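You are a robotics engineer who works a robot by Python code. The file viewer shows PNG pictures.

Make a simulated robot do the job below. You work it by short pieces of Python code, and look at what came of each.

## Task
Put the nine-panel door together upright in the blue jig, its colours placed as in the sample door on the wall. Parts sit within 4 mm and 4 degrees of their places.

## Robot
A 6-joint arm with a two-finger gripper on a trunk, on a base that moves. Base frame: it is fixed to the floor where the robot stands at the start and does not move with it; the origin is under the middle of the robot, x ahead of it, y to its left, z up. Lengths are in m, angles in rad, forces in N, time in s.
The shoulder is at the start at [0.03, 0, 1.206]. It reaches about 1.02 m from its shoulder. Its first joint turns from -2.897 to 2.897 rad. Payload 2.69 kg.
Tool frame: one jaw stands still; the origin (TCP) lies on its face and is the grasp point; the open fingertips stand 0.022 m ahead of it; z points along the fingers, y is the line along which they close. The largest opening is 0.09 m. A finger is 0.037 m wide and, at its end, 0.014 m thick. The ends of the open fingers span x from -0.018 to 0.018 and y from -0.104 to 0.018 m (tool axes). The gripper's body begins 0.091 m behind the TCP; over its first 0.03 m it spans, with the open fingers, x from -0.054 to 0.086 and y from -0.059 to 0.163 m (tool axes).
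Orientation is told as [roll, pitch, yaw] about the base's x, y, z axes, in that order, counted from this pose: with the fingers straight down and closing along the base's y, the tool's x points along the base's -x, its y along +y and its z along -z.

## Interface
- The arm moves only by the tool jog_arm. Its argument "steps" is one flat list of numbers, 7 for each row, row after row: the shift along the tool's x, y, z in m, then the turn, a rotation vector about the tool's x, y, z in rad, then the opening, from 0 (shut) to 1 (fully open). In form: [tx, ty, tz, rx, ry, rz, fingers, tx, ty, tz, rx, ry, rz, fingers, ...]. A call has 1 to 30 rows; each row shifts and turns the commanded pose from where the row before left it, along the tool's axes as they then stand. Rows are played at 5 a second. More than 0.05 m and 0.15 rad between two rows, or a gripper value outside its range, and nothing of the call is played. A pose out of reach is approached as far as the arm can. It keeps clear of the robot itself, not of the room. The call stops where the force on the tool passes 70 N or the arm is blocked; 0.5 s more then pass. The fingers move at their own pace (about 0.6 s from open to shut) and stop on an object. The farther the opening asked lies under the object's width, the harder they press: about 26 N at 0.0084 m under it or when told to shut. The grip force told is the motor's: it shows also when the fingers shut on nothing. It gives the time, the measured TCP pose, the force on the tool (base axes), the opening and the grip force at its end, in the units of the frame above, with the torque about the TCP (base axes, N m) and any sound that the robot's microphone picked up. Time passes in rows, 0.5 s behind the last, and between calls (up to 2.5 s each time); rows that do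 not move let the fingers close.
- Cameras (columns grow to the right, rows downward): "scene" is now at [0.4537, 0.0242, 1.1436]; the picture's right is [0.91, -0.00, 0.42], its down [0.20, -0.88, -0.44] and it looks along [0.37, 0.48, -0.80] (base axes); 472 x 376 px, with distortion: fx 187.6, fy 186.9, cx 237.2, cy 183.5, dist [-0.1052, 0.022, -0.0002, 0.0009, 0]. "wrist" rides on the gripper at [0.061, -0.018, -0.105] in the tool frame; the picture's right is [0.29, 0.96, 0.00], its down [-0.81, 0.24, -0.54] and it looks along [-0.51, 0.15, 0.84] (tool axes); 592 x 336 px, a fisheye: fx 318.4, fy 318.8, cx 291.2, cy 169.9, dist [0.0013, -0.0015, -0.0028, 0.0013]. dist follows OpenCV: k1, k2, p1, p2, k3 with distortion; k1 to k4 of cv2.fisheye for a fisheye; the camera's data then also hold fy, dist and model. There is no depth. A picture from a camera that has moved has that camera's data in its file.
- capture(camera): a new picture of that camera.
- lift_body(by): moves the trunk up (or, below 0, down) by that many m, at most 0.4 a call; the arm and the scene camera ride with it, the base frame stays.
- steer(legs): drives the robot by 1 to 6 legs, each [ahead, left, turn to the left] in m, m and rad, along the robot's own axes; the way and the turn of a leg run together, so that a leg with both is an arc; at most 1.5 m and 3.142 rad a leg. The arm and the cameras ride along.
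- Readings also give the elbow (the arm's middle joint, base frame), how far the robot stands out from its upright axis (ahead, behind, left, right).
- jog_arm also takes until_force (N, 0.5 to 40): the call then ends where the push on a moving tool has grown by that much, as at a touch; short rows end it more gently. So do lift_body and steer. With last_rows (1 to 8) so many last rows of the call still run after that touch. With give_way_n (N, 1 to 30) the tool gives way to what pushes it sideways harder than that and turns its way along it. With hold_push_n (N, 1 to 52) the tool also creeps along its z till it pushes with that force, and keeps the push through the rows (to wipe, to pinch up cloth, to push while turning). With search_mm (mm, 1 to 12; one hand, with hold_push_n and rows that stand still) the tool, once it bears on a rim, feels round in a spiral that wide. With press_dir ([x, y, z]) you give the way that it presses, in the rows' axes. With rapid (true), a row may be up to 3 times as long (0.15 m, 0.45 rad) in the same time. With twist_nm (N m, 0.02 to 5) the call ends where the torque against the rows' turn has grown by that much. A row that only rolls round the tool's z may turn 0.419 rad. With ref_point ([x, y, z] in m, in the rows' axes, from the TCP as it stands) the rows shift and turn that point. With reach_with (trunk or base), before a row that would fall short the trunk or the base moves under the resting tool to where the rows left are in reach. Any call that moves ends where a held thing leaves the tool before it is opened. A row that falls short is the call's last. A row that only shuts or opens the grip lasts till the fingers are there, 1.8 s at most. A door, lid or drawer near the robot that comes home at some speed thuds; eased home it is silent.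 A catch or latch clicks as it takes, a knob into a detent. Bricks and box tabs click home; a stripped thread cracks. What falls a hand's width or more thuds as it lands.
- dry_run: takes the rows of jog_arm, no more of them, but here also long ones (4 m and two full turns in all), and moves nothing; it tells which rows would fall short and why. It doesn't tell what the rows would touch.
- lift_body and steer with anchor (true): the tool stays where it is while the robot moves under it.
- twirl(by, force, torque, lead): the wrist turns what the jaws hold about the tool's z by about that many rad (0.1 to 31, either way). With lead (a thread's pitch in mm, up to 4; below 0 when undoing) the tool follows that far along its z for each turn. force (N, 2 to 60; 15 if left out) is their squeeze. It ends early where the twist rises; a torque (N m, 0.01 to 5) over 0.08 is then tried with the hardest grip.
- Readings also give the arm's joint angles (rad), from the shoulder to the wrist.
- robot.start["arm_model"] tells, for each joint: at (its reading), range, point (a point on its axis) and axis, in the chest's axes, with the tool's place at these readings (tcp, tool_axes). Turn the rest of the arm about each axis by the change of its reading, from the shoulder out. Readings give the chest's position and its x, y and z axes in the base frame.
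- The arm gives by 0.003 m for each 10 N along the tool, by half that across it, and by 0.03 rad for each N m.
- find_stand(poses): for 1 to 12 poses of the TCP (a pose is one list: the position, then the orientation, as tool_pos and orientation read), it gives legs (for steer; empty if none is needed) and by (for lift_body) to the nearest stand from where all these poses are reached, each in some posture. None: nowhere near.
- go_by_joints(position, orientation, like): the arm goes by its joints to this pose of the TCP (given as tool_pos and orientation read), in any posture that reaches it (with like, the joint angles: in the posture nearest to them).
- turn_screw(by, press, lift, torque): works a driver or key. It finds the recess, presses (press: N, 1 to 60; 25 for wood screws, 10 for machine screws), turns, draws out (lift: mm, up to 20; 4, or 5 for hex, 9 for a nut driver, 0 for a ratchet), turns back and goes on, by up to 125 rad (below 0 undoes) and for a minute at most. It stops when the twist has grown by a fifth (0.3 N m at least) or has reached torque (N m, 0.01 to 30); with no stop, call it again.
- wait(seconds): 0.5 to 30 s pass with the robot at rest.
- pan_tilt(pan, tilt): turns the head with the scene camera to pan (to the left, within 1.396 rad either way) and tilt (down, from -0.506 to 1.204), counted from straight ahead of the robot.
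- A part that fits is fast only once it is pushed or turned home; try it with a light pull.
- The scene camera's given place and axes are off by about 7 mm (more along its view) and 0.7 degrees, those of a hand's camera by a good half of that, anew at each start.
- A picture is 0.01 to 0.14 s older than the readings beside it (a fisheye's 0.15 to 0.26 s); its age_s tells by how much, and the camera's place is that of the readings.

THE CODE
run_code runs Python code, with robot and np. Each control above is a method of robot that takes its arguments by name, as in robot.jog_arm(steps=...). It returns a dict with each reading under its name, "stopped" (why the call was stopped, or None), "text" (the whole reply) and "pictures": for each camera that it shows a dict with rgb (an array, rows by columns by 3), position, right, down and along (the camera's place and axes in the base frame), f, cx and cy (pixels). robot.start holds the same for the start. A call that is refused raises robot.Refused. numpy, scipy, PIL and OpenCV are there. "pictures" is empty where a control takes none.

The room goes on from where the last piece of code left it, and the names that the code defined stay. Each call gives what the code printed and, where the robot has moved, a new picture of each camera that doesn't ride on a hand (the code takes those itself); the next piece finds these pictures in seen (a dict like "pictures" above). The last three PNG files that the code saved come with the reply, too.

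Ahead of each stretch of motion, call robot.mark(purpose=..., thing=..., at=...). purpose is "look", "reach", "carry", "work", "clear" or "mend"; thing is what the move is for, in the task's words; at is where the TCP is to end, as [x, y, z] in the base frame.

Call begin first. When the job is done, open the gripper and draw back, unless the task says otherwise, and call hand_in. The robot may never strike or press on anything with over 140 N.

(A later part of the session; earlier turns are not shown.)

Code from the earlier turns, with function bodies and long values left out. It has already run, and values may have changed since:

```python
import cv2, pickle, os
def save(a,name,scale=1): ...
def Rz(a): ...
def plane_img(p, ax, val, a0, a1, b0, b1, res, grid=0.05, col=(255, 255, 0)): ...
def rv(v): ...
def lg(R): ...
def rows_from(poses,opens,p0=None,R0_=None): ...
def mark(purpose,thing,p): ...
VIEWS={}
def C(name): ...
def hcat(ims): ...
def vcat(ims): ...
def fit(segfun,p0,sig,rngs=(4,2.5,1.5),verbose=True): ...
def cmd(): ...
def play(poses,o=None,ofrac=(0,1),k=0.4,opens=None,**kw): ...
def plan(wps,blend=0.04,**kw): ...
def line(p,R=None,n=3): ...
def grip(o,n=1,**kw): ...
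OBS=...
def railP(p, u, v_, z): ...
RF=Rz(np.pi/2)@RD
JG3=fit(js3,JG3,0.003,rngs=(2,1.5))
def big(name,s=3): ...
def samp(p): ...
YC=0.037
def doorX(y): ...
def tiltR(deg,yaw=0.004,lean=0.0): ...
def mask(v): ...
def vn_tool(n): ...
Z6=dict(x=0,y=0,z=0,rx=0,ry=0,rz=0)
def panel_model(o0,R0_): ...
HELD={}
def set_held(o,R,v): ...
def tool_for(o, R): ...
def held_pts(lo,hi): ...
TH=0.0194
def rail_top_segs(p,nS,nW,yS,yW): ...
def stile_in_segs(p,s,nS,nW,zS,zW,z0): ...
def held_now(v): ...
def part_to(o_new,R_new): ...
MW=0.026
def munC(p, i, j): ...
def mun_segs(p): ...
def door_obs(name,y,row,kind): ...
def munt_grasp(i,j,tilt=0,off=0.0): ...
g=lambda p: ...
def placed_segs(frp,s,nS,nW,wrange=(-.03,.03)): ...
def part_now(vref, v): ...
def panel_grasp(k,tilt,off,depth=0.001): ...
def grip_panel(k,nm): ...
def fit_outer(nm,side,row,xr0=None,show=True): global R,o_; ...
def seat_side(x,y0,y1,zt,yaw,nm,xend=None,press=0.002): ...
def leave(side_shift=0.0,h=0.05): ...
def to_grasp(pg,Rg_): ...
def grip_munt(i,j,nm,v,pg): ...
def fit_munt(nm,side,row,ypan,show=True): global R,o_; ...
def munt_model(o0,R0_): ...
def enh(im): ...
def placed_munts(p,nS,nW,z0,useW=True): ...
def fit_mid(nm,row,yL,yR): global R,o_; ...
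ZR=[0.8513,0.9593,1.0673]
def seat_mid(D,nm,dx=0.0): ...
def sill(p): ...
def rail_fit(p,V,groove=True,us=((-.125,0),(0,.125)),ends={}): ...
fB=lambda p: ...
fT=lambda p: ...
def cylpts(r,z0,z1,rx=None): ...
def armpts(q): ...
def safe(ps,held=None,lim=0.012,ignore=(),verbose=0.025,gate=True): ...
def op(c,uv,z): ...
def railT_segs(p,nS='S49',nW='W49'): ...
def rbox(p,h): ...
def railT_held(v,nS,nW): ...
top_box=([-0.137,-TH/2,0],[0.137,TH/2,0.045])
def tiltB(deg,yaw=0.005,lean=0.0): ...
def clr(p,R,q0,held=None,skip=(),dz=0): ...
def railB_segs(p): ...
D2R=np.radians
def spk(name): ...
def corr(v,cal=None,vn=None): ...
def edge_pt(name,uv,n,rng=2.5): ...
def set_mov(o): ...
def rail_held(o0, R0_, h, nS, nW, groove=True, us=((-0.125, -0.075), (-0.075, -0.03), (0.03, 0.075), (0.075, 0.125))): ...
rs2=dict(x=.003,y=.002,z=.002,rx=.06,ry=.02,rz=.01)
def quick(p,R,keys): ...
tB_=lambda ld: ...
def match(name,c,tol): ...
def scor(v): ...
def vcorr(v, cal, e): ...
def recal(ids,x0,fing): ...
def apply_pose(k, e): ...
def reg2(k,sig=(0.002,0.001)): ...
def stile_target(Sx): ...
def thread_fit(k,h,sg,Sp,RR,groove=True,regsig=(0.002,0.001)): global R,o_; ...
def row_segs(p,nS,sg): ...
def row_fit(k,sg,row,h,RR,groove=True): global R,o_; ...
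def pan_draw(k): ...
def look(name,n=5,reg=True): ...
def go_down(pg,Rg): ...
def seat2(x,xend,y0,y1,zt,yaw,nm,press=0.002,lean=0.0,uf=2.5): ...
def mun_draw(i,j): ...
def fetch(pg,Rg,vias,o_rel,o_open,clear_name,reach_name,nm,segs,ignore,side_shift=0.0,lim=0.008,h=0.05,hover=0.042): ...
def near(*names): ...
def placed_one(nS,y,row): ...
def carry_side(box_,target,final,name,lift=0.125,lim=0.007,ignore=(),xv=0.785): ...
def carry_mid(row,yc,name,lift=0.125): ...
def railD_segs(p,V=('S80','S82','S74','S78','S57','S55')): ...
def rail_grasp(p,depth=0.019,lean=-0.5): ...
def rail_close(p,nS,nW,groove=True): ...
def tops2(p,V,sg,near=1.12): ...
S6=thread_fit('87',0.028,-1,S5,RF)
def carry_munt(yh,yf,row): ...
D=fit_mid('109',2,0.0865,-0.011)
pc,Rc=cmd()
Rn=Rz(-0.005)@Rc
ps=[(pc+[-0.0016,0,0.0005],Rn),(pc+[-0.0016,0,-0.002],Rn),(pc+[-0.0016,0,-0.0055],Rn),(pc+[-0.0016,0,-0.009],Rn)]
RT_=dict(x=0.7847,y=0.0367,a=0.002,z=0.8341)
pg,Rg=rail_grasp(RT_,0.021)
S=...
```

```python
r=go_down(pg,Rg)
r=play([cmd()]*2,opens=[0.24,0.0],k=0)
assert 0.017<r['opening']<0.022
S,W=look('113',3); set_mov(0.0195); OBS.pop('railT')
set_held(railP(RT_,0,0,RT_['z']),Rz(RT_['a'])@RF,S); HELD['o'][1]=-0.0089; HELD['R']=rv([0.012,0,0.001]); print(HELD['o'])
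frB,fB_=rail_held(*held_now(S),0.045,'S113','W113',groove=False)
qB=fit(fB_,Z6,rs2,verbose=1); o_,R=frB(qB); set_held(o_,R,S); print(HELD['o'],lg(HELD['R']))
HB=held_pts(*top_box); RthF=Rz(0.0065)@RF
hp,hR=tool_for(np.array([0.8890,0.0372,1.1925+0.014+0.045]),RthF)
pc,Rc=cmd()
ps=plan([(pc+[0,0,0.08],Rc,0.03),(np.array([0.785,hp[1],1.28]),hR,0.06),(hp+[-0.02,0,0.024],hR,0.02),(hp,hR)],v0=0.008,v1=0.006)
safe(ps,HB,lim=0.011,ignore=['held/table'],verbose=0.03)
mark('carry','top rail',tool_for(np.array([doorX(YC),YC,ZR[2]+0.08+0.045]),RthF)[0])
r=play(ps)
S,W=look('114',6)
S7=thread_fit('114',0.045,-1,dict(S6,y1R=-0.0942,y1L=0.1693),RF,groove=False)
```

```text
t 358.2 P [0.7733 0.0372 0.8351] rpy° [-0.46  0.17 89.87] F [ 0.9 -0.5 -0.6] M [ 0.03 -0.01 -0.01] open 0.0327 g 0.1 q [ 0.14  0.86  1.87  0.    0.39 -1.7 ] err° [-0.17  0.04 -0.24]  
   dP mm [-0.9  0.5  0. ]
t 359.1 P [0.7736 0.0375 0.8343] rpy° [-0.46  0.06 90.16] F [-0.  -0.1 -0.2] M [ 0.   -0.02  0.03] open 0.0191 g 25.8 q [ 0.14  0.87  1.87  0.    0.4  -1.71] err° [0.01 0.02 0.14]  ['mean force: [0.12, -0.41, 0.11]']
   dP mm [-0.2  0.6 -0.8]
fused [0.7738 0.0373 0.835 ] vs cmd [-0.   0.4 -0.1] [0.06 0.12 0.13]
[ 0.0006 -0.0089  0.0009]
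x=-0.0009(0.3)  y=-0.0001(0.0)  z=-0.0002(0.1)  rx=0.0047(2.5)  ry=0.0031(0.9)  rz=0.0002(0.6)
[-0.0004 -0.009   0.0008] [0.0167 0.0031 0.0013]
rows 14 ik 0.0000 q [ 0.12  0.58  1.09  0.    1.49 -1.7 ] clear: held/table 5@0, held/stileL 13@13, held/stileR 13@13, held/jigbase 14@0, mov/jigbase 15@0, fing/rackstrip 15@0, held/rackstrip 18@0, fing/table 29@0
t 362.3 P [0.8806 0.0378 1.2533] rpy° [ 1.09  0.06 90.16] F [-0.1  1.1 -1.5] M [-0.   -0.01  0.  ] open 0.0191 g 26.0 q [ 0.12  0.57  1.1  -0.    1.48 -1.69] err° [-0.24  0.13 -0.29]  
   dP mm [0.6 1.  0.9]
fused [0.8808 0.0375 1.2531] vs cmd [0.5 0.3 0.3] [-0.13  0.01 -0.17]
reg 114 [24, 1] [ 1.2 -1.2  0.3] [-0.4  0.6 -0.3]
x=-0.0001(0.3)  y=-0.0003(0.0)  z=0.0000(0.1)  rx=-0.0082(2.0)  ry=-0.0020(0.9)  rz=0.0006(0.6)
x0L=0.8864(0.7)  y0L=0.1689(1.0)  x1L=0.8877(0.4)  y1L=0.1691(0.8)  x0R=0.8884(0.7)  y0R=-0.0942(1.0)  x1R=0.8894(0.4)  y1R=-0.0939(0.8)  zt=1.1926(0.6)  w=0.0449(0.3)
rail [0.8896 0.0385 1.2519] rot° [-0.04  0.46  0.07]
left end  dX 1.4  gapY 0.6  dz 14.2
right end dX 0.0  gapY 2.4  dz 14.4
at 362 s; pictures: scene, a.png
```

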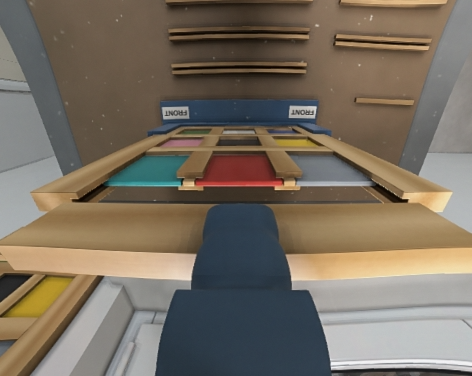

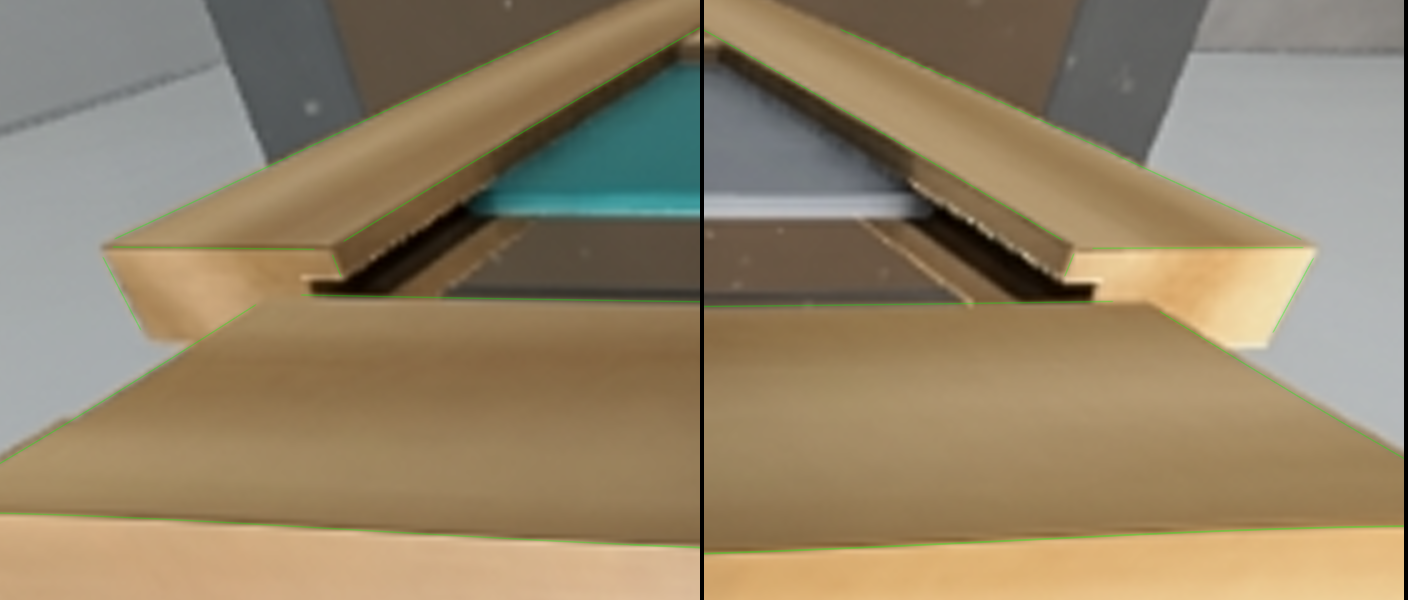

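```python
xc,yc,yaw=stile_target(S7)
p1,R1=part_to([xc,yc,S7['zt']+0.005+0.045],Rz(yaw)@RF)
r=play(line(p1,R1,n=3))
S,W=look('115',6)
S8=thread_fit('115',0.045,-1,S7,RF,groove=False)
```

```text
t 363.4 P [0.8789 0.0359 1.2427] rpy° [ 0.46 -0.06 90.56] F [-0.1 -1.  -0.8] M [-0.01  0.01  0.02] open 0.0191 g 26.4 q [ 0.12  0.56  1.14 -0.    1.44 -1.7 ] err° [-0.07 -0.09 -0.07]  
   dP mm [-0.3 -0.3 -0.7]
fused [0.8795 0.0352 1.2431] vs cmd [ 0.4 -0.8 -0. ] [-0.06 -0.   -0.12]
reg 115 [23, 7] [ 1.  -1.5 -0.6] [-0.4  0.6 -0.2]
x=-0.0000(0.3)  y=0.0000(0.0)  z=-0.0000(0.1)  rx=0.0001(2.0)  ry=-0.0002(0.8)  rz=-0.0002(0.6)
x0L=0.8864(0.7)  y0L=0.1688(0.9)  x1L=0.8878(0.4)  y1L=0.1694(0.8)  x0R=0.8882(0.7)  y0R=-0.0944(0.9)  x1R=0.8893(0.4)  y1R=-0.0947(0.8)  zt=1.1926(0.6)  w=0.0449(0.3)
rail [0.8883 0.0364 1.242 ] rot° [ 0.04 -0.07  0.35]
left end  dX -0.3  gapY 3.0  dz 4.5
right end dX -0.2  gapY 1.2  dz 4.3
at 363 s; pictures: scene, a.png
```

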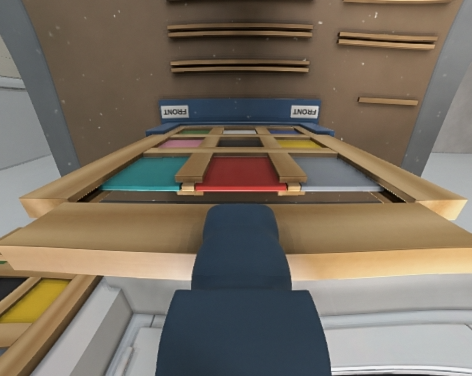

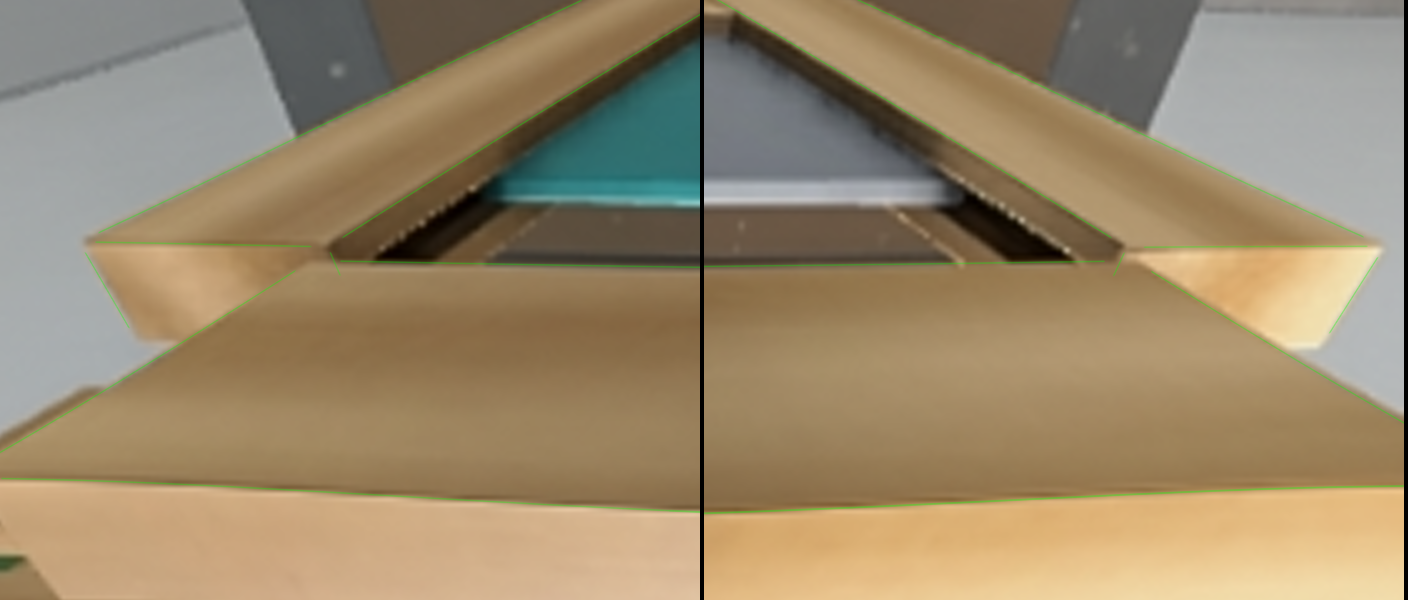

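```python
pc,Rc=cmd(); pa=pc+[0.0003,0.0009,-0.003]
ps=[(pa,Rc)]+[(pa+[0,0,-0.0225*t],Rc) for t in np.linspace(0,1,6)[1:]]
r=play(ps,until_force=2.5)
S,W=look('116',6)
ZR[2]=1.0675
D=row_fit('116',-1,2,0.045,RF,groove=False)
```

```text
t 365.0 P [0.8796 0.0376 1.2181] rpy° [ 0.46 -0.06 90.56] F [-0.5  0.2 -1.4] M [-0.02  0.01 -0.02] open 0.0191 g 25.6 q [ 0.12  0.57  1.2  -0.    1.38 -1.69] err° [-0.04 -0.05 -0.04]  
   dP mm [0.2 0.6 0.5]
fused [0.8801 0.0374 1.2179] vs cmd [0.6 0.2 0.1] [-0.07  0.05 -0.09]
reg 116 [23, 7] [ 1.1 -1.7 -0.6] [-0.4  0.4  0.2]
x=0.0000(0.0)  y=-0.0000(0.0)  z=-0.0000(0.1)  rx=-0.0024(2.1)  ry=-0.0010(0.8)  rz=0.0006(0.5)
z=1.1545(0.0)  tt=0.0051(0.4)  aL=0.8886(0.2)  bL=0.8887(0.3)  aC=0.8887(2.0)  bC=0.8885(2.0)  aR=0.8888(0.3)  bR=0.8880(0.4)  mxL=0.8883(0.2)  myL=0.0860(0.3)  mxR=0.8889(0.2)  myR=-0.0106(0.3)
0S116:-0.0/2 | 1S116:0.0/2 | 2S116:-0.0/2 | 6S116:0.0/2 | 7S116:-0.0/2 | 8S116:-0.0/1 | 9S116:0.1/2 | 10S116:0.1/1 | 11S116:-0.1/1 | 12S116:0.0/1 | 13S116:-0.1/2 | 14S116:0.0/1 | 15S116:-0.0/1 | 16S116:0.4/1
rail [0.8889 0.0383 1.2173] rot° [0.07 0.1  0.34] gap 17.8
part minus groove centre (mm): bL 0.6  aL 0.1  mxL -0.2  bC -0.2  aC -0.3  mxR -0.2  bR -1.2  aR -0.8
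at 365 s; pictures: scene, a.png
```

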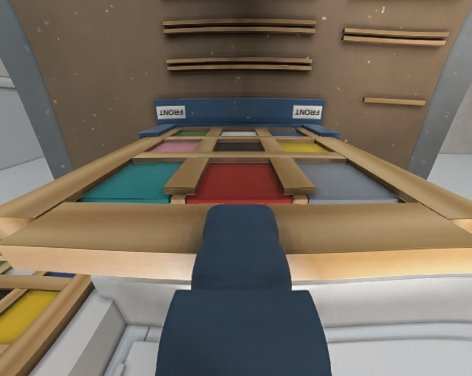

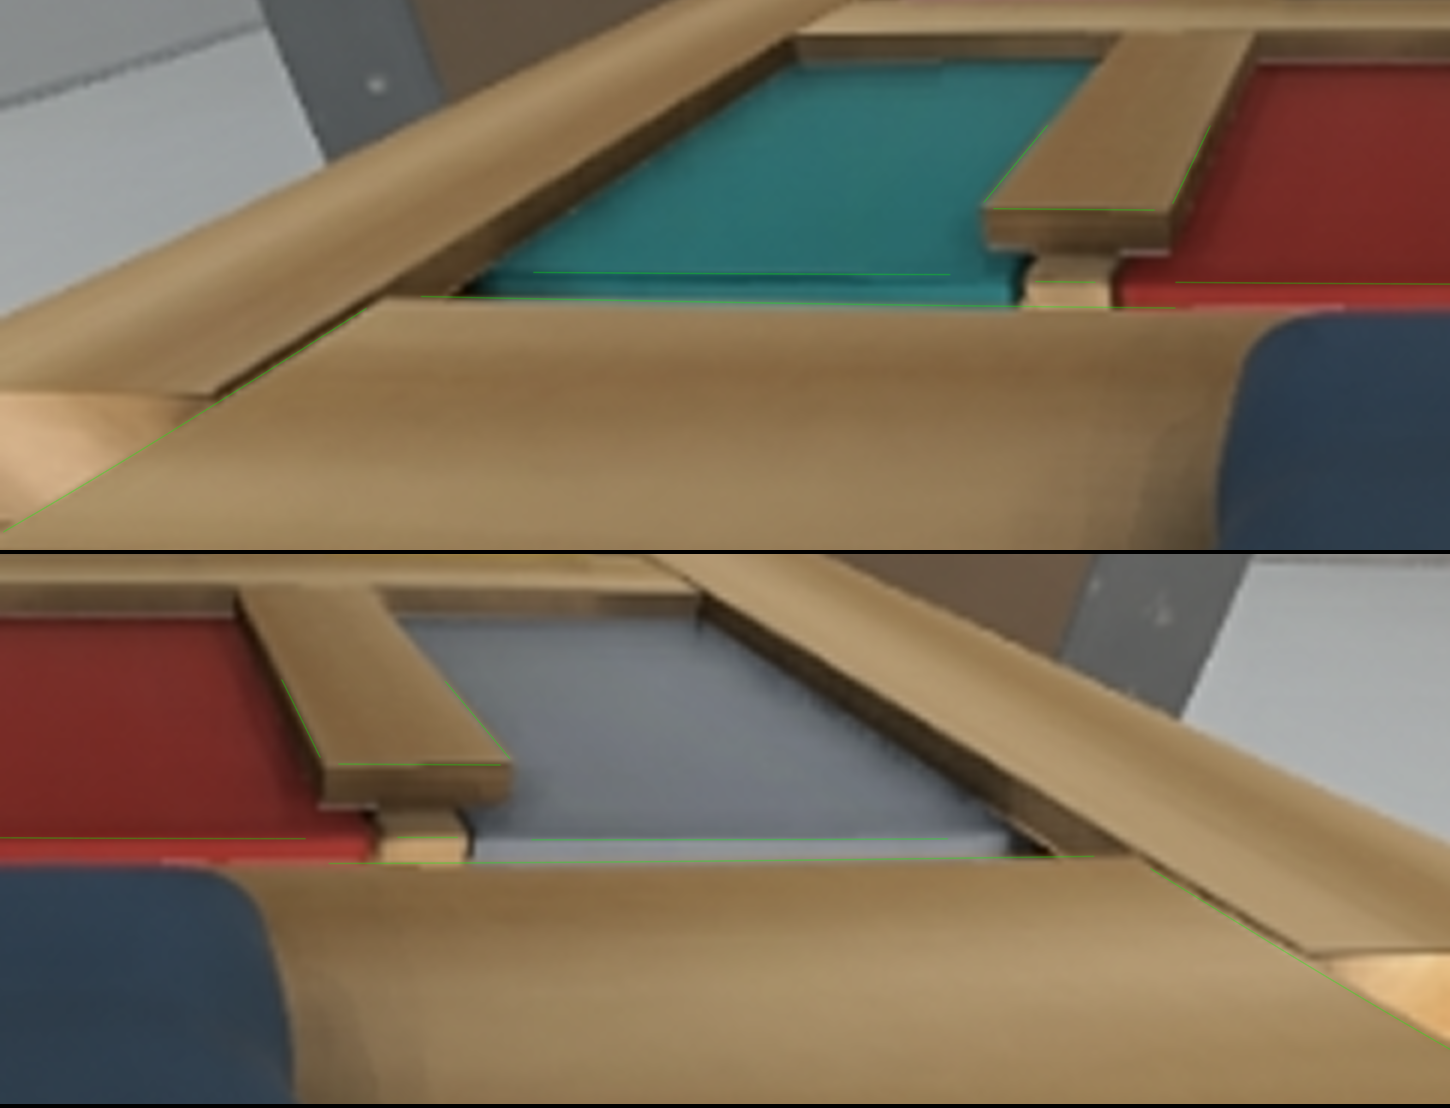

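```python
Rt_=Rz(0.0045)@RF
pA,RA=part_to([0.8886,0.0377,1.1545+0.005+0.045],Rt_); pE,RE=part_to([0.8886,0.0377,1.1925-0.0045],Rt_)
ps=line(pA,RA,n=3)+[(pA+(pE-pA)*t,RE) for t in np.linspace(0,1,6)[1:]]
r=play(ps,until_force=7)
S,W=look('117',6)
print(part_now(VIEWS['S116'],S)[0])
save(vcat([big('S117',3)['rgb'][330:950],big('W117',2)['rgb'][:,100:1100]]),'a.png')
```

```text
t 367.3 P [0.88   0.0364 1.1948] rpy° [ 0.46 -0.06 90.56] F [-0.3  0.5 -1.5] M [-0.02  0.03 -0.01] open 0.0191 g 26.3 q [ 0.12  0.57  1.25 -0.    1.32 -1.7 ] err° [0.05 0.06 0.05] stopped in row 8: the force on the tool changed by as much as was asked; the commanded pose now lies on the row's line, as far along as the tool got ["stopped in row 8: the force on the tool changed by as much as was asked; the commanded pose now lies on the row's line, as far along as the tool got"]
   dP mm [ 0.8 -0.2  6.3]
fused [0.8795 0.0363 1.1942] vs cmd [-0.5 -0.1 -0.6] [-0.06  0.09 -0.07]
[0.8883 0.0373 1.1935]
at 367 s; pictures: scene, a.png
```

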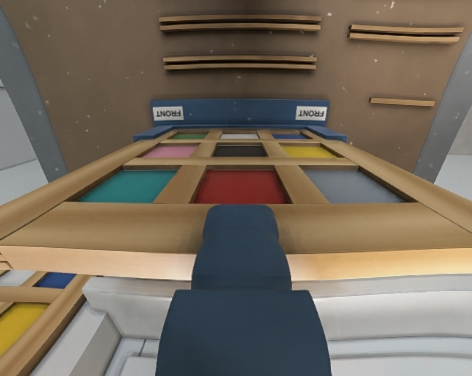

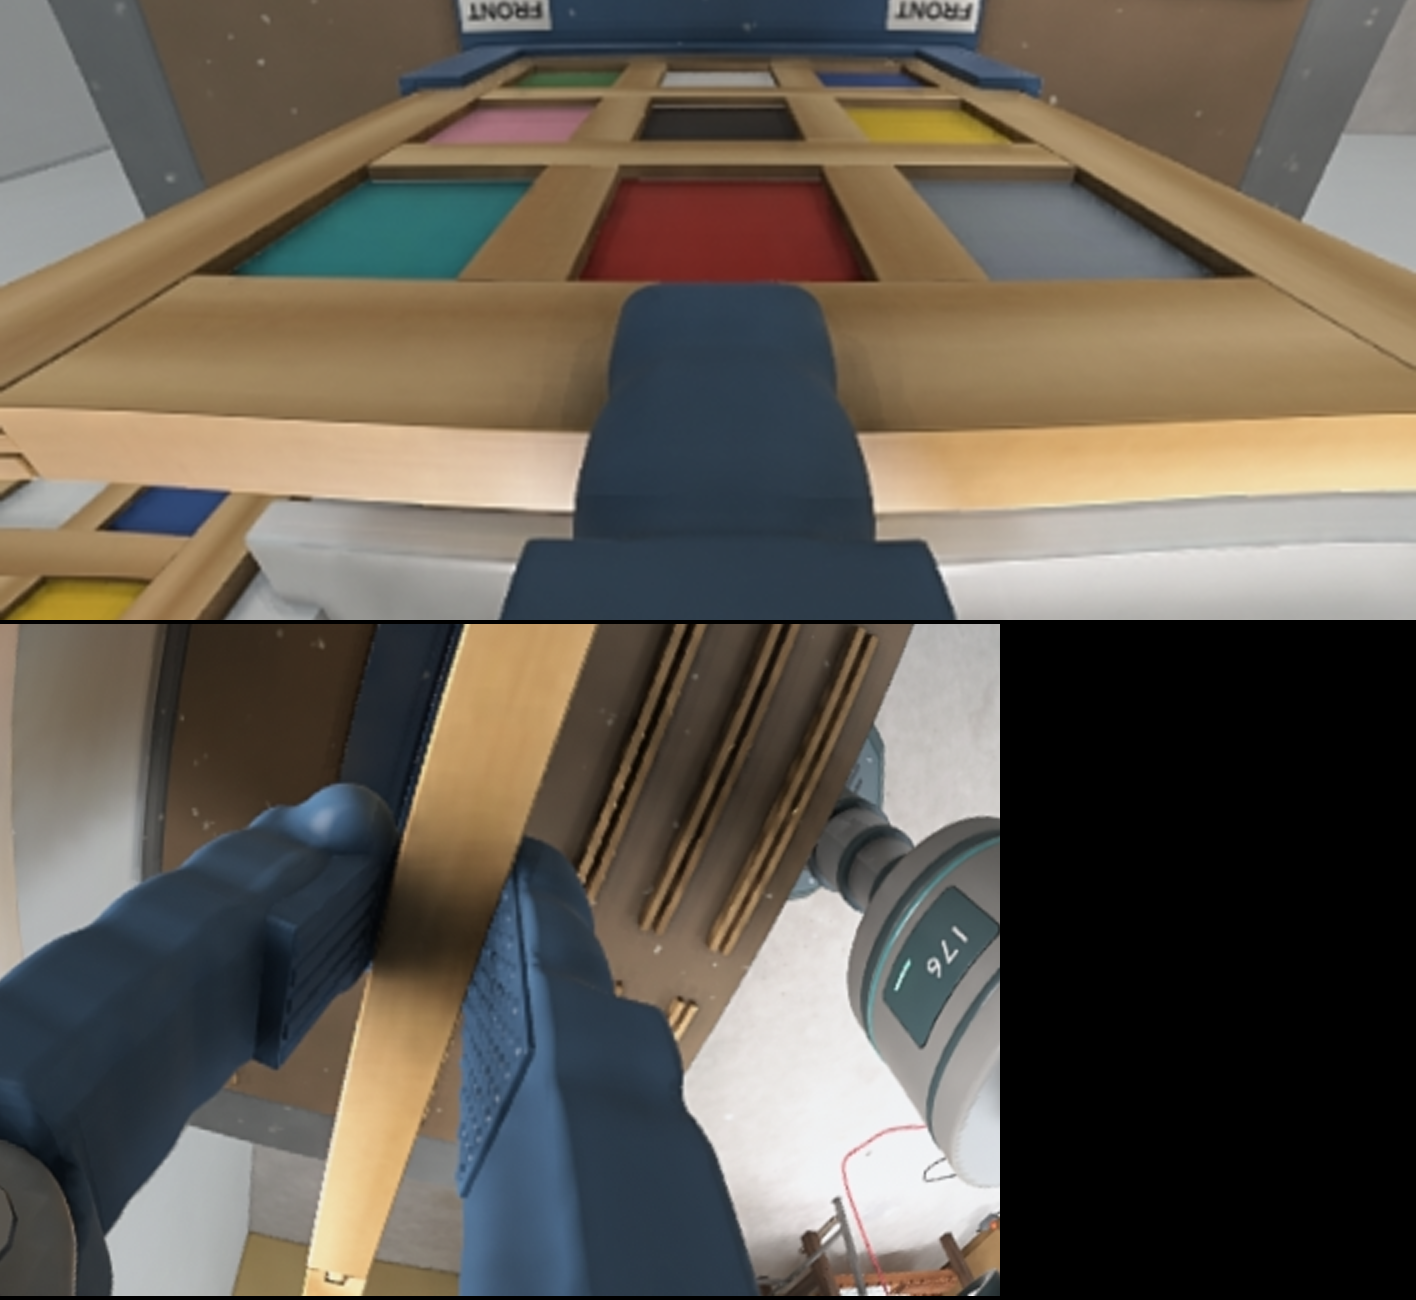

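```python
OBS['rail3']=([0.878,-0.094,1.145],[0.899,0.168,1.1935]); set_mov(0.034)
Rv=tiltR(0,0,D2R(-48)); pv=np.array([0.715,0.037,1.235])
lv=leave(h=0.052)
ps=plan(lv+[(np.array([0.80,0.037,1.255]),tiltR(0,0,D2R(-18)),0.04),(pv,Rv)],v0=0.008)
safe(ps,lim=0.01,ignore=near('rail3'),verbose=0.04)
d=robot.dry_run(steps=rows_from(ps,[0.36]*len(ps),*cmd()))['text']; print(d); assert 'every row' in d
mark('clear','top rail',pv); grip(0.36)
r=play(ps,o=0.6,ofrac=(0.5,1.0))
S,W=look('118',8)
save(big('S118',3),'a.png'); save(big('W118',2),'b.png')
```

```text
rows 9 ik 0.0000 q [ 0.26 -0.19  2.37  0.95  0.23 -2.68] clear: fing/rail3 0@0, mov/rail3 11@0, fing/Dred 24@0, fing/Dm2R 28@0, fing/Dm2L 30@0, mov/Dred 34@0, mov/Dm2R 35@0, mov/Dm2L 36@0
every row is in reach
t 367.9 P [0.8801 0.0364 1.1944] rpy° [ 0.46  0.06 90.56] F [-0.4 -0.6 -0.5] M [ 0.03 -0.01  0.01] open 0.0318 g 0.1 q [ 0.12  0.58  1.25 -0.    1.32 -1.7 ] err° [-0.11 -0.    0.  ]  ['mean force: [0.23, -0.23, 0.15]']
   dP mm [ 0.1 -0.  -0.4]
t 370.2 P [0.7144 0.0363 1.2329] rpy° [-48.19  -0.29  90.04] F [-0.3  0.5 -0.6] M [-0.02 -0.01  0.  ] open 0.054 g 0.0 q [ 0.26 -0.19  2.38  0.97  0.23 -2.7 ] err° [ 0.29 -0.19  0.04]  
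   dP mm [-0.6 -0.7 -2.1]
fused [0.7149 0.0362 1.2335] vs cmd [ 0.1 -0.5 -0.7] [ 0.12 -0.   -0.03]
at 370 s; pictures: scene, a.png, b.png
```

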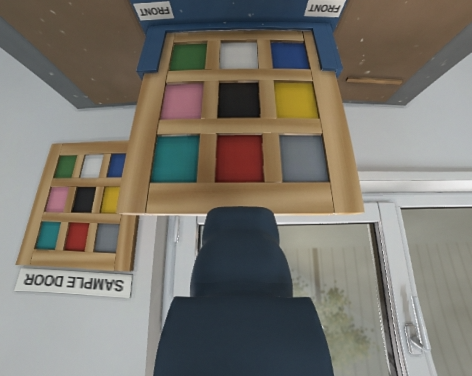

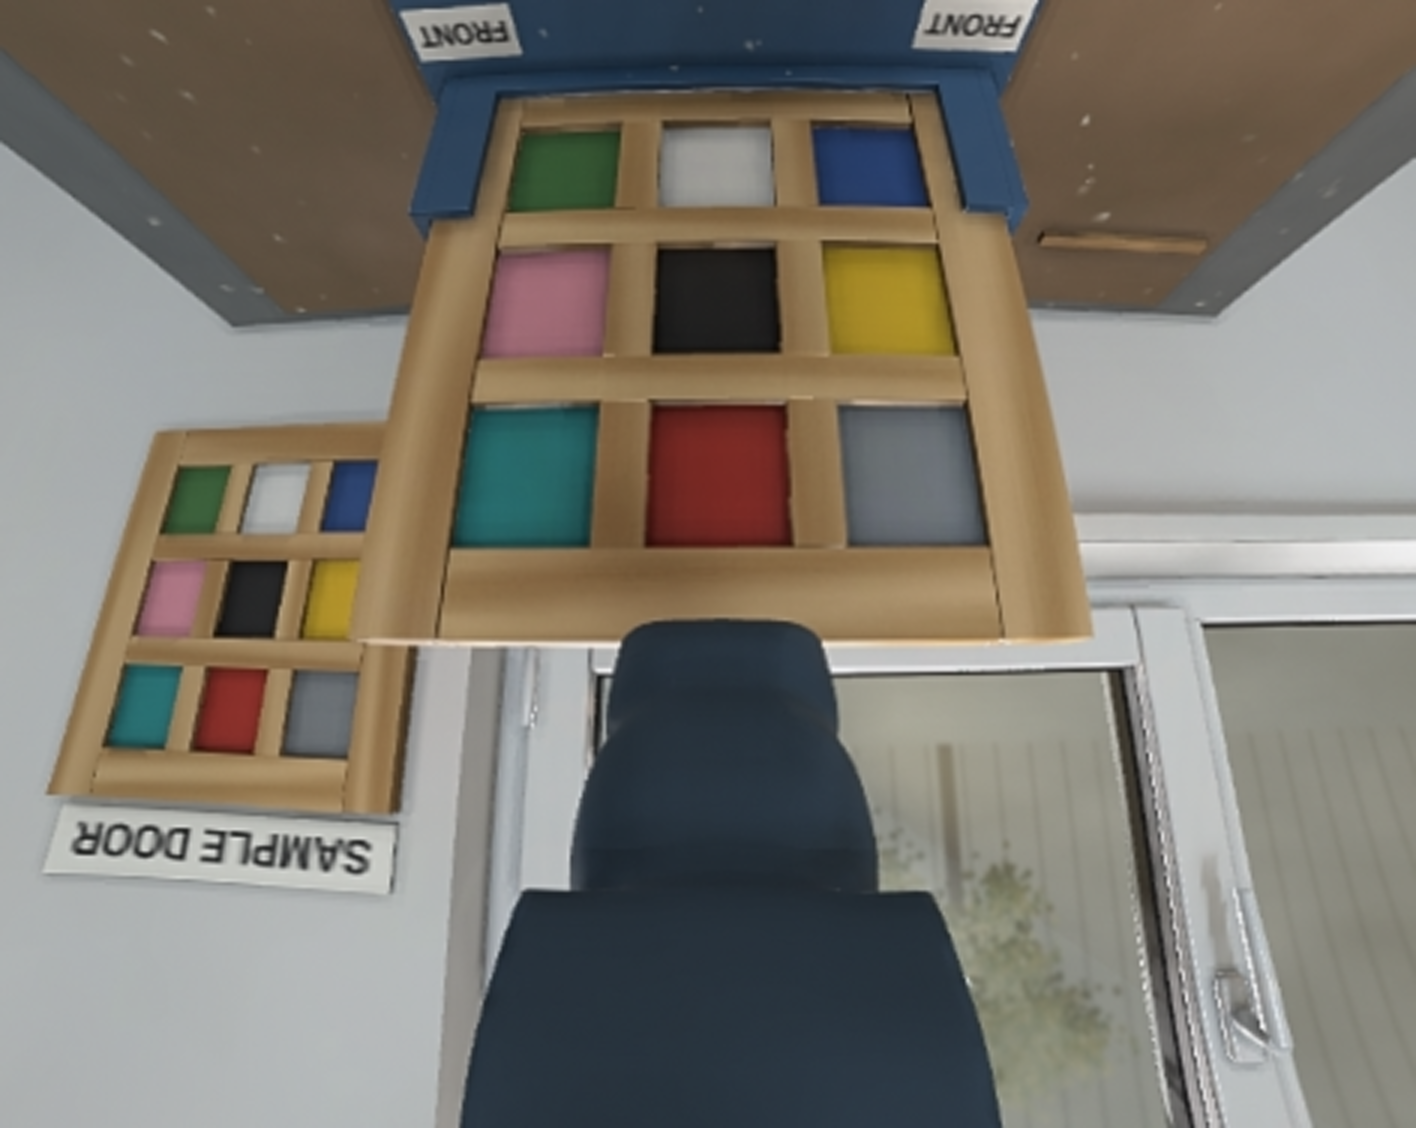

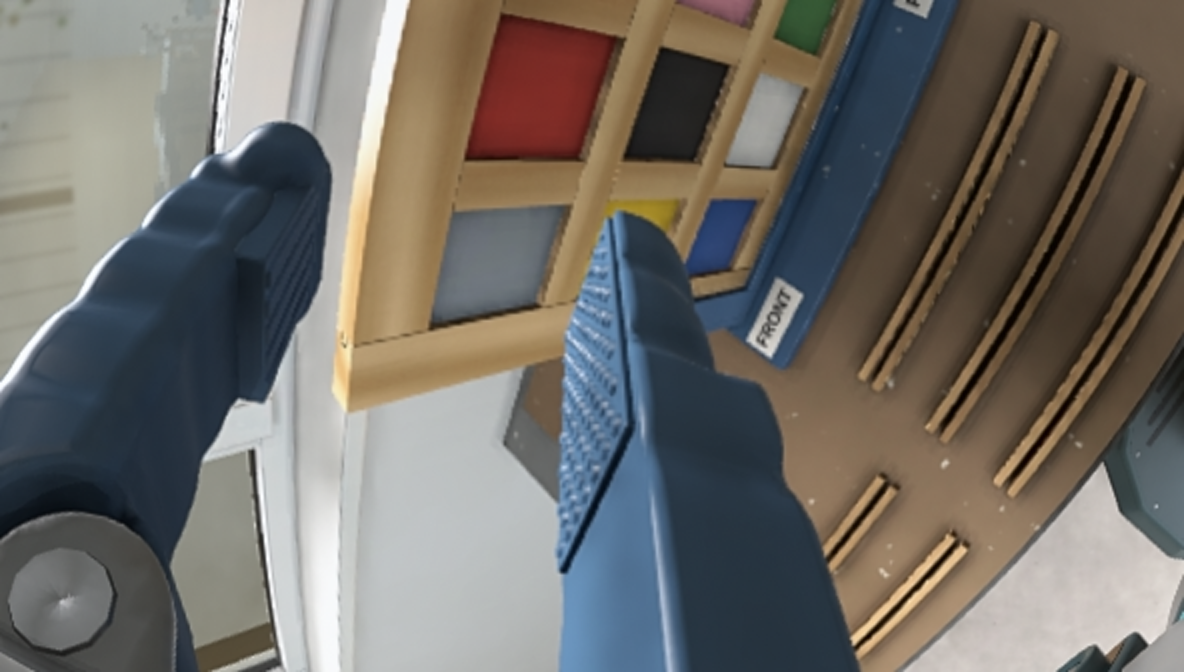

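```python
h=reg2('118')
XF=lambda y:doorX(y)-TH/2
def door_segs(p):
    V=['S118']; o=[]; P=lambda y,z:[XF(y),y,z]
    for k,s in (('L',1),('R',-1)):
        Y=lambda z:p['y0'+k]+(p['y1'+k]-p['y0'+k])*(z-0.807)/0.385
        for a,b in ((0.95,1.05),(1.05,1.185)): o.append((P(Y(a)+s*.045,a),P(Y(b)+s*.045,b),V))
        for r_ in range(3): a,b=ZR[r_]+.01,ZR[r_]+.07; o.append((P(Y(a),a),P(Y(b),b),V))
        for r_ in range(3):
            for e in (1,-1): y=p['m%d%s'%(r_,k)]+e*MW/2; o.append((P(y,ZR[r_]+.01),P(y,ZR[r_]+.07),V))
    for i in (1,2,3):
        Z=lambda y:p['z%d'%i]+p['t%d'%i]*(y-YC)
        for a,b in ((-.085,-.03),(.01,.065),(.105,.16)): o.append((P(a,Z(a)),P(b,Z(b)),V))
    return o
p0=dict(y0L=.1683,y1L=.169,y0R=-.094,y1R=-.094,z1=.9315,z2=1.0395,z3=1.1475,t1=0,t2=0,t3=0)
for r_ in range(3): p0['m%dL'%r_]=.086; p0['m%dR'%r_]=-.0115
Df=fit(door_segs,p0,{k:(.01 if k[0]=='t' else .003) for k in p0},rngs=(2,1.5),verbose=1)
yc=(Df['y0L']+Df['y1L']+Df['y0R']+Df['y1R'])/4; print('centre',yc)
for r_ in range(3): print('row',r_,'muntins off nominal mm',round((Df['m%dL'%r_]-yc-.0477)*1e3,1),round((Df['m%dR'%r_]-yc+.0477)*1e3,1))
print(JG3)
im=plane_img(C('S118'),0,XF(YC),0.79,1.21,-0.17,0.245,0.0004,grid=0)
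for y in (yc+.0477+.013,yc+.0477-.013,yc-.0477+.013,yc-.0477-.013,yc+.13,yc-.13,yc+.175,yc-.175):
    c=int(round((0.245-y)/.0004)); 
    for r0 in range(0,im.shape[0],24): cv2.line(im,(c,r0),(c,r0+6),(0,255,0),1)
for z in (.8515,.9315,.9595,1.0395,1.0675,1.1475,1.1925):
    r0=int(round((1.21-z)/.0004))
    for c in range(0,im.shape[1],24): cv2.line(im,(c,r0),(c+6,r0),(0,255,0),1)
save(im,'a.png')
```

```text
reg 118 [11, 9] [ 0.1  0.4 -0.4] [-0.7  1.1  1.4]
y0L=0.1692(0.6)  y1L=0.1689(0.4)  y0R=-0.0934(0.6)  y1R=-0.0939(0.4)  z1=0.9326(0.4)  z2=1.0404(0.2)  z3=1.1487(0.2)  t1=-0.0035(4.5)  t2=-0.0012(3.0)  t3=0.0022(2.0)  m0L=0.0858(0.4)  m0R=-0.0120(0.4)  m1L=0.0851(0.3)  m1R=-0.0104(0.4)  m2L=0.0860(0.2)  m2R=-0.0101(0.2)
centre 0.0377065286320311
row 0 muntins off nominal mm 0.4 -2.0
row 1 muntins off nominal mm -0.3 -0.4
row 2 muntins off nominal mm 0.6 -0.1
{'x0': np.float64(0.8885901117906876), 'y0': np.float64(0.03748318666011275), 'a': np.float64(0.0029553678560201727), 'h': np.float64(0.17664726095624367), 'wo': np.float64(0.018000766726673487), 't': np.float64(0.010981540288629852), 'zt': np.float64(0.9368171755274147), 'b': np.float64(0.08), 'zb': np.float64(0.801), 'hb': np.float64(0.2035), 'wi': np.float64(0.010935972625700147), 'd': np.float64(0.02788203904819686)}
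at 370 s; pictures: a.png
```

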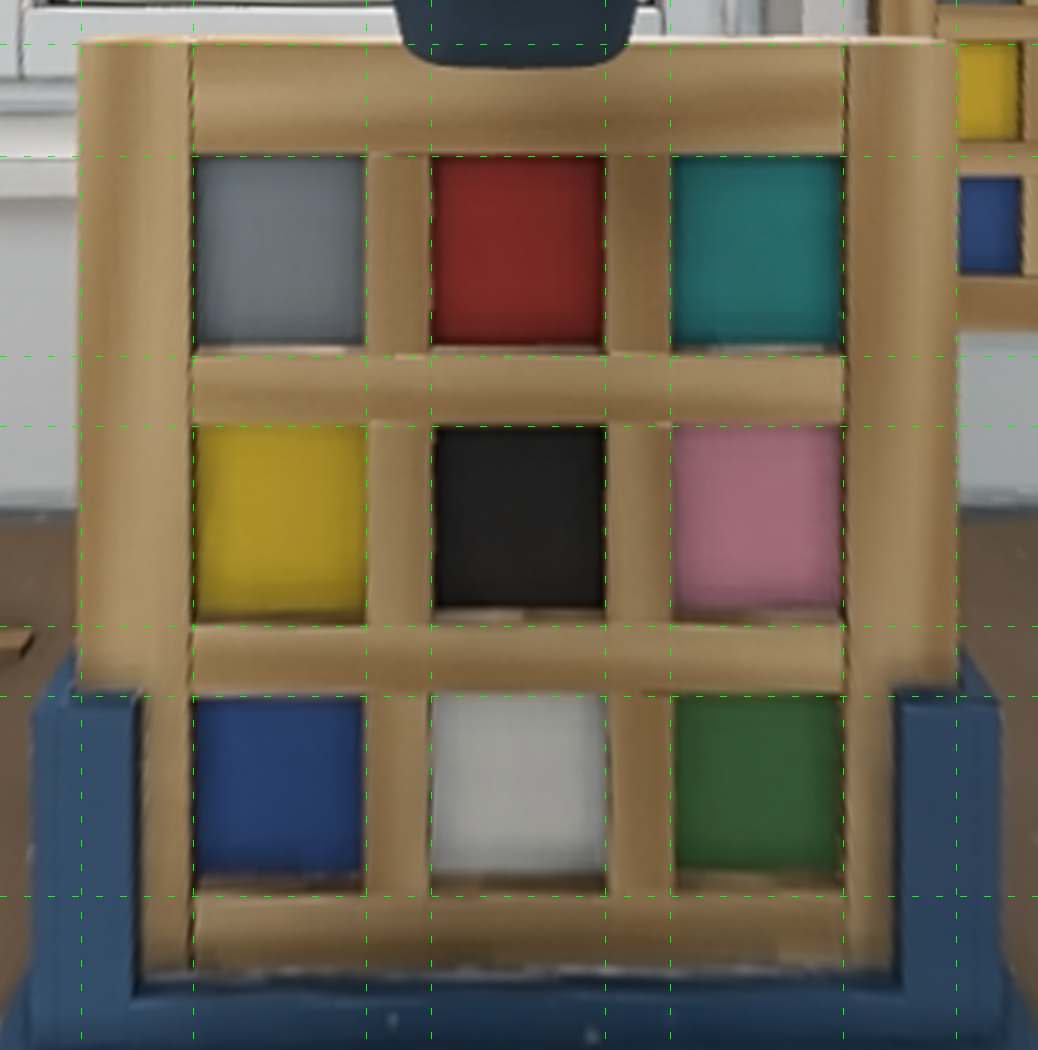

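Request:
hand_in()

```text
Handed in.
```

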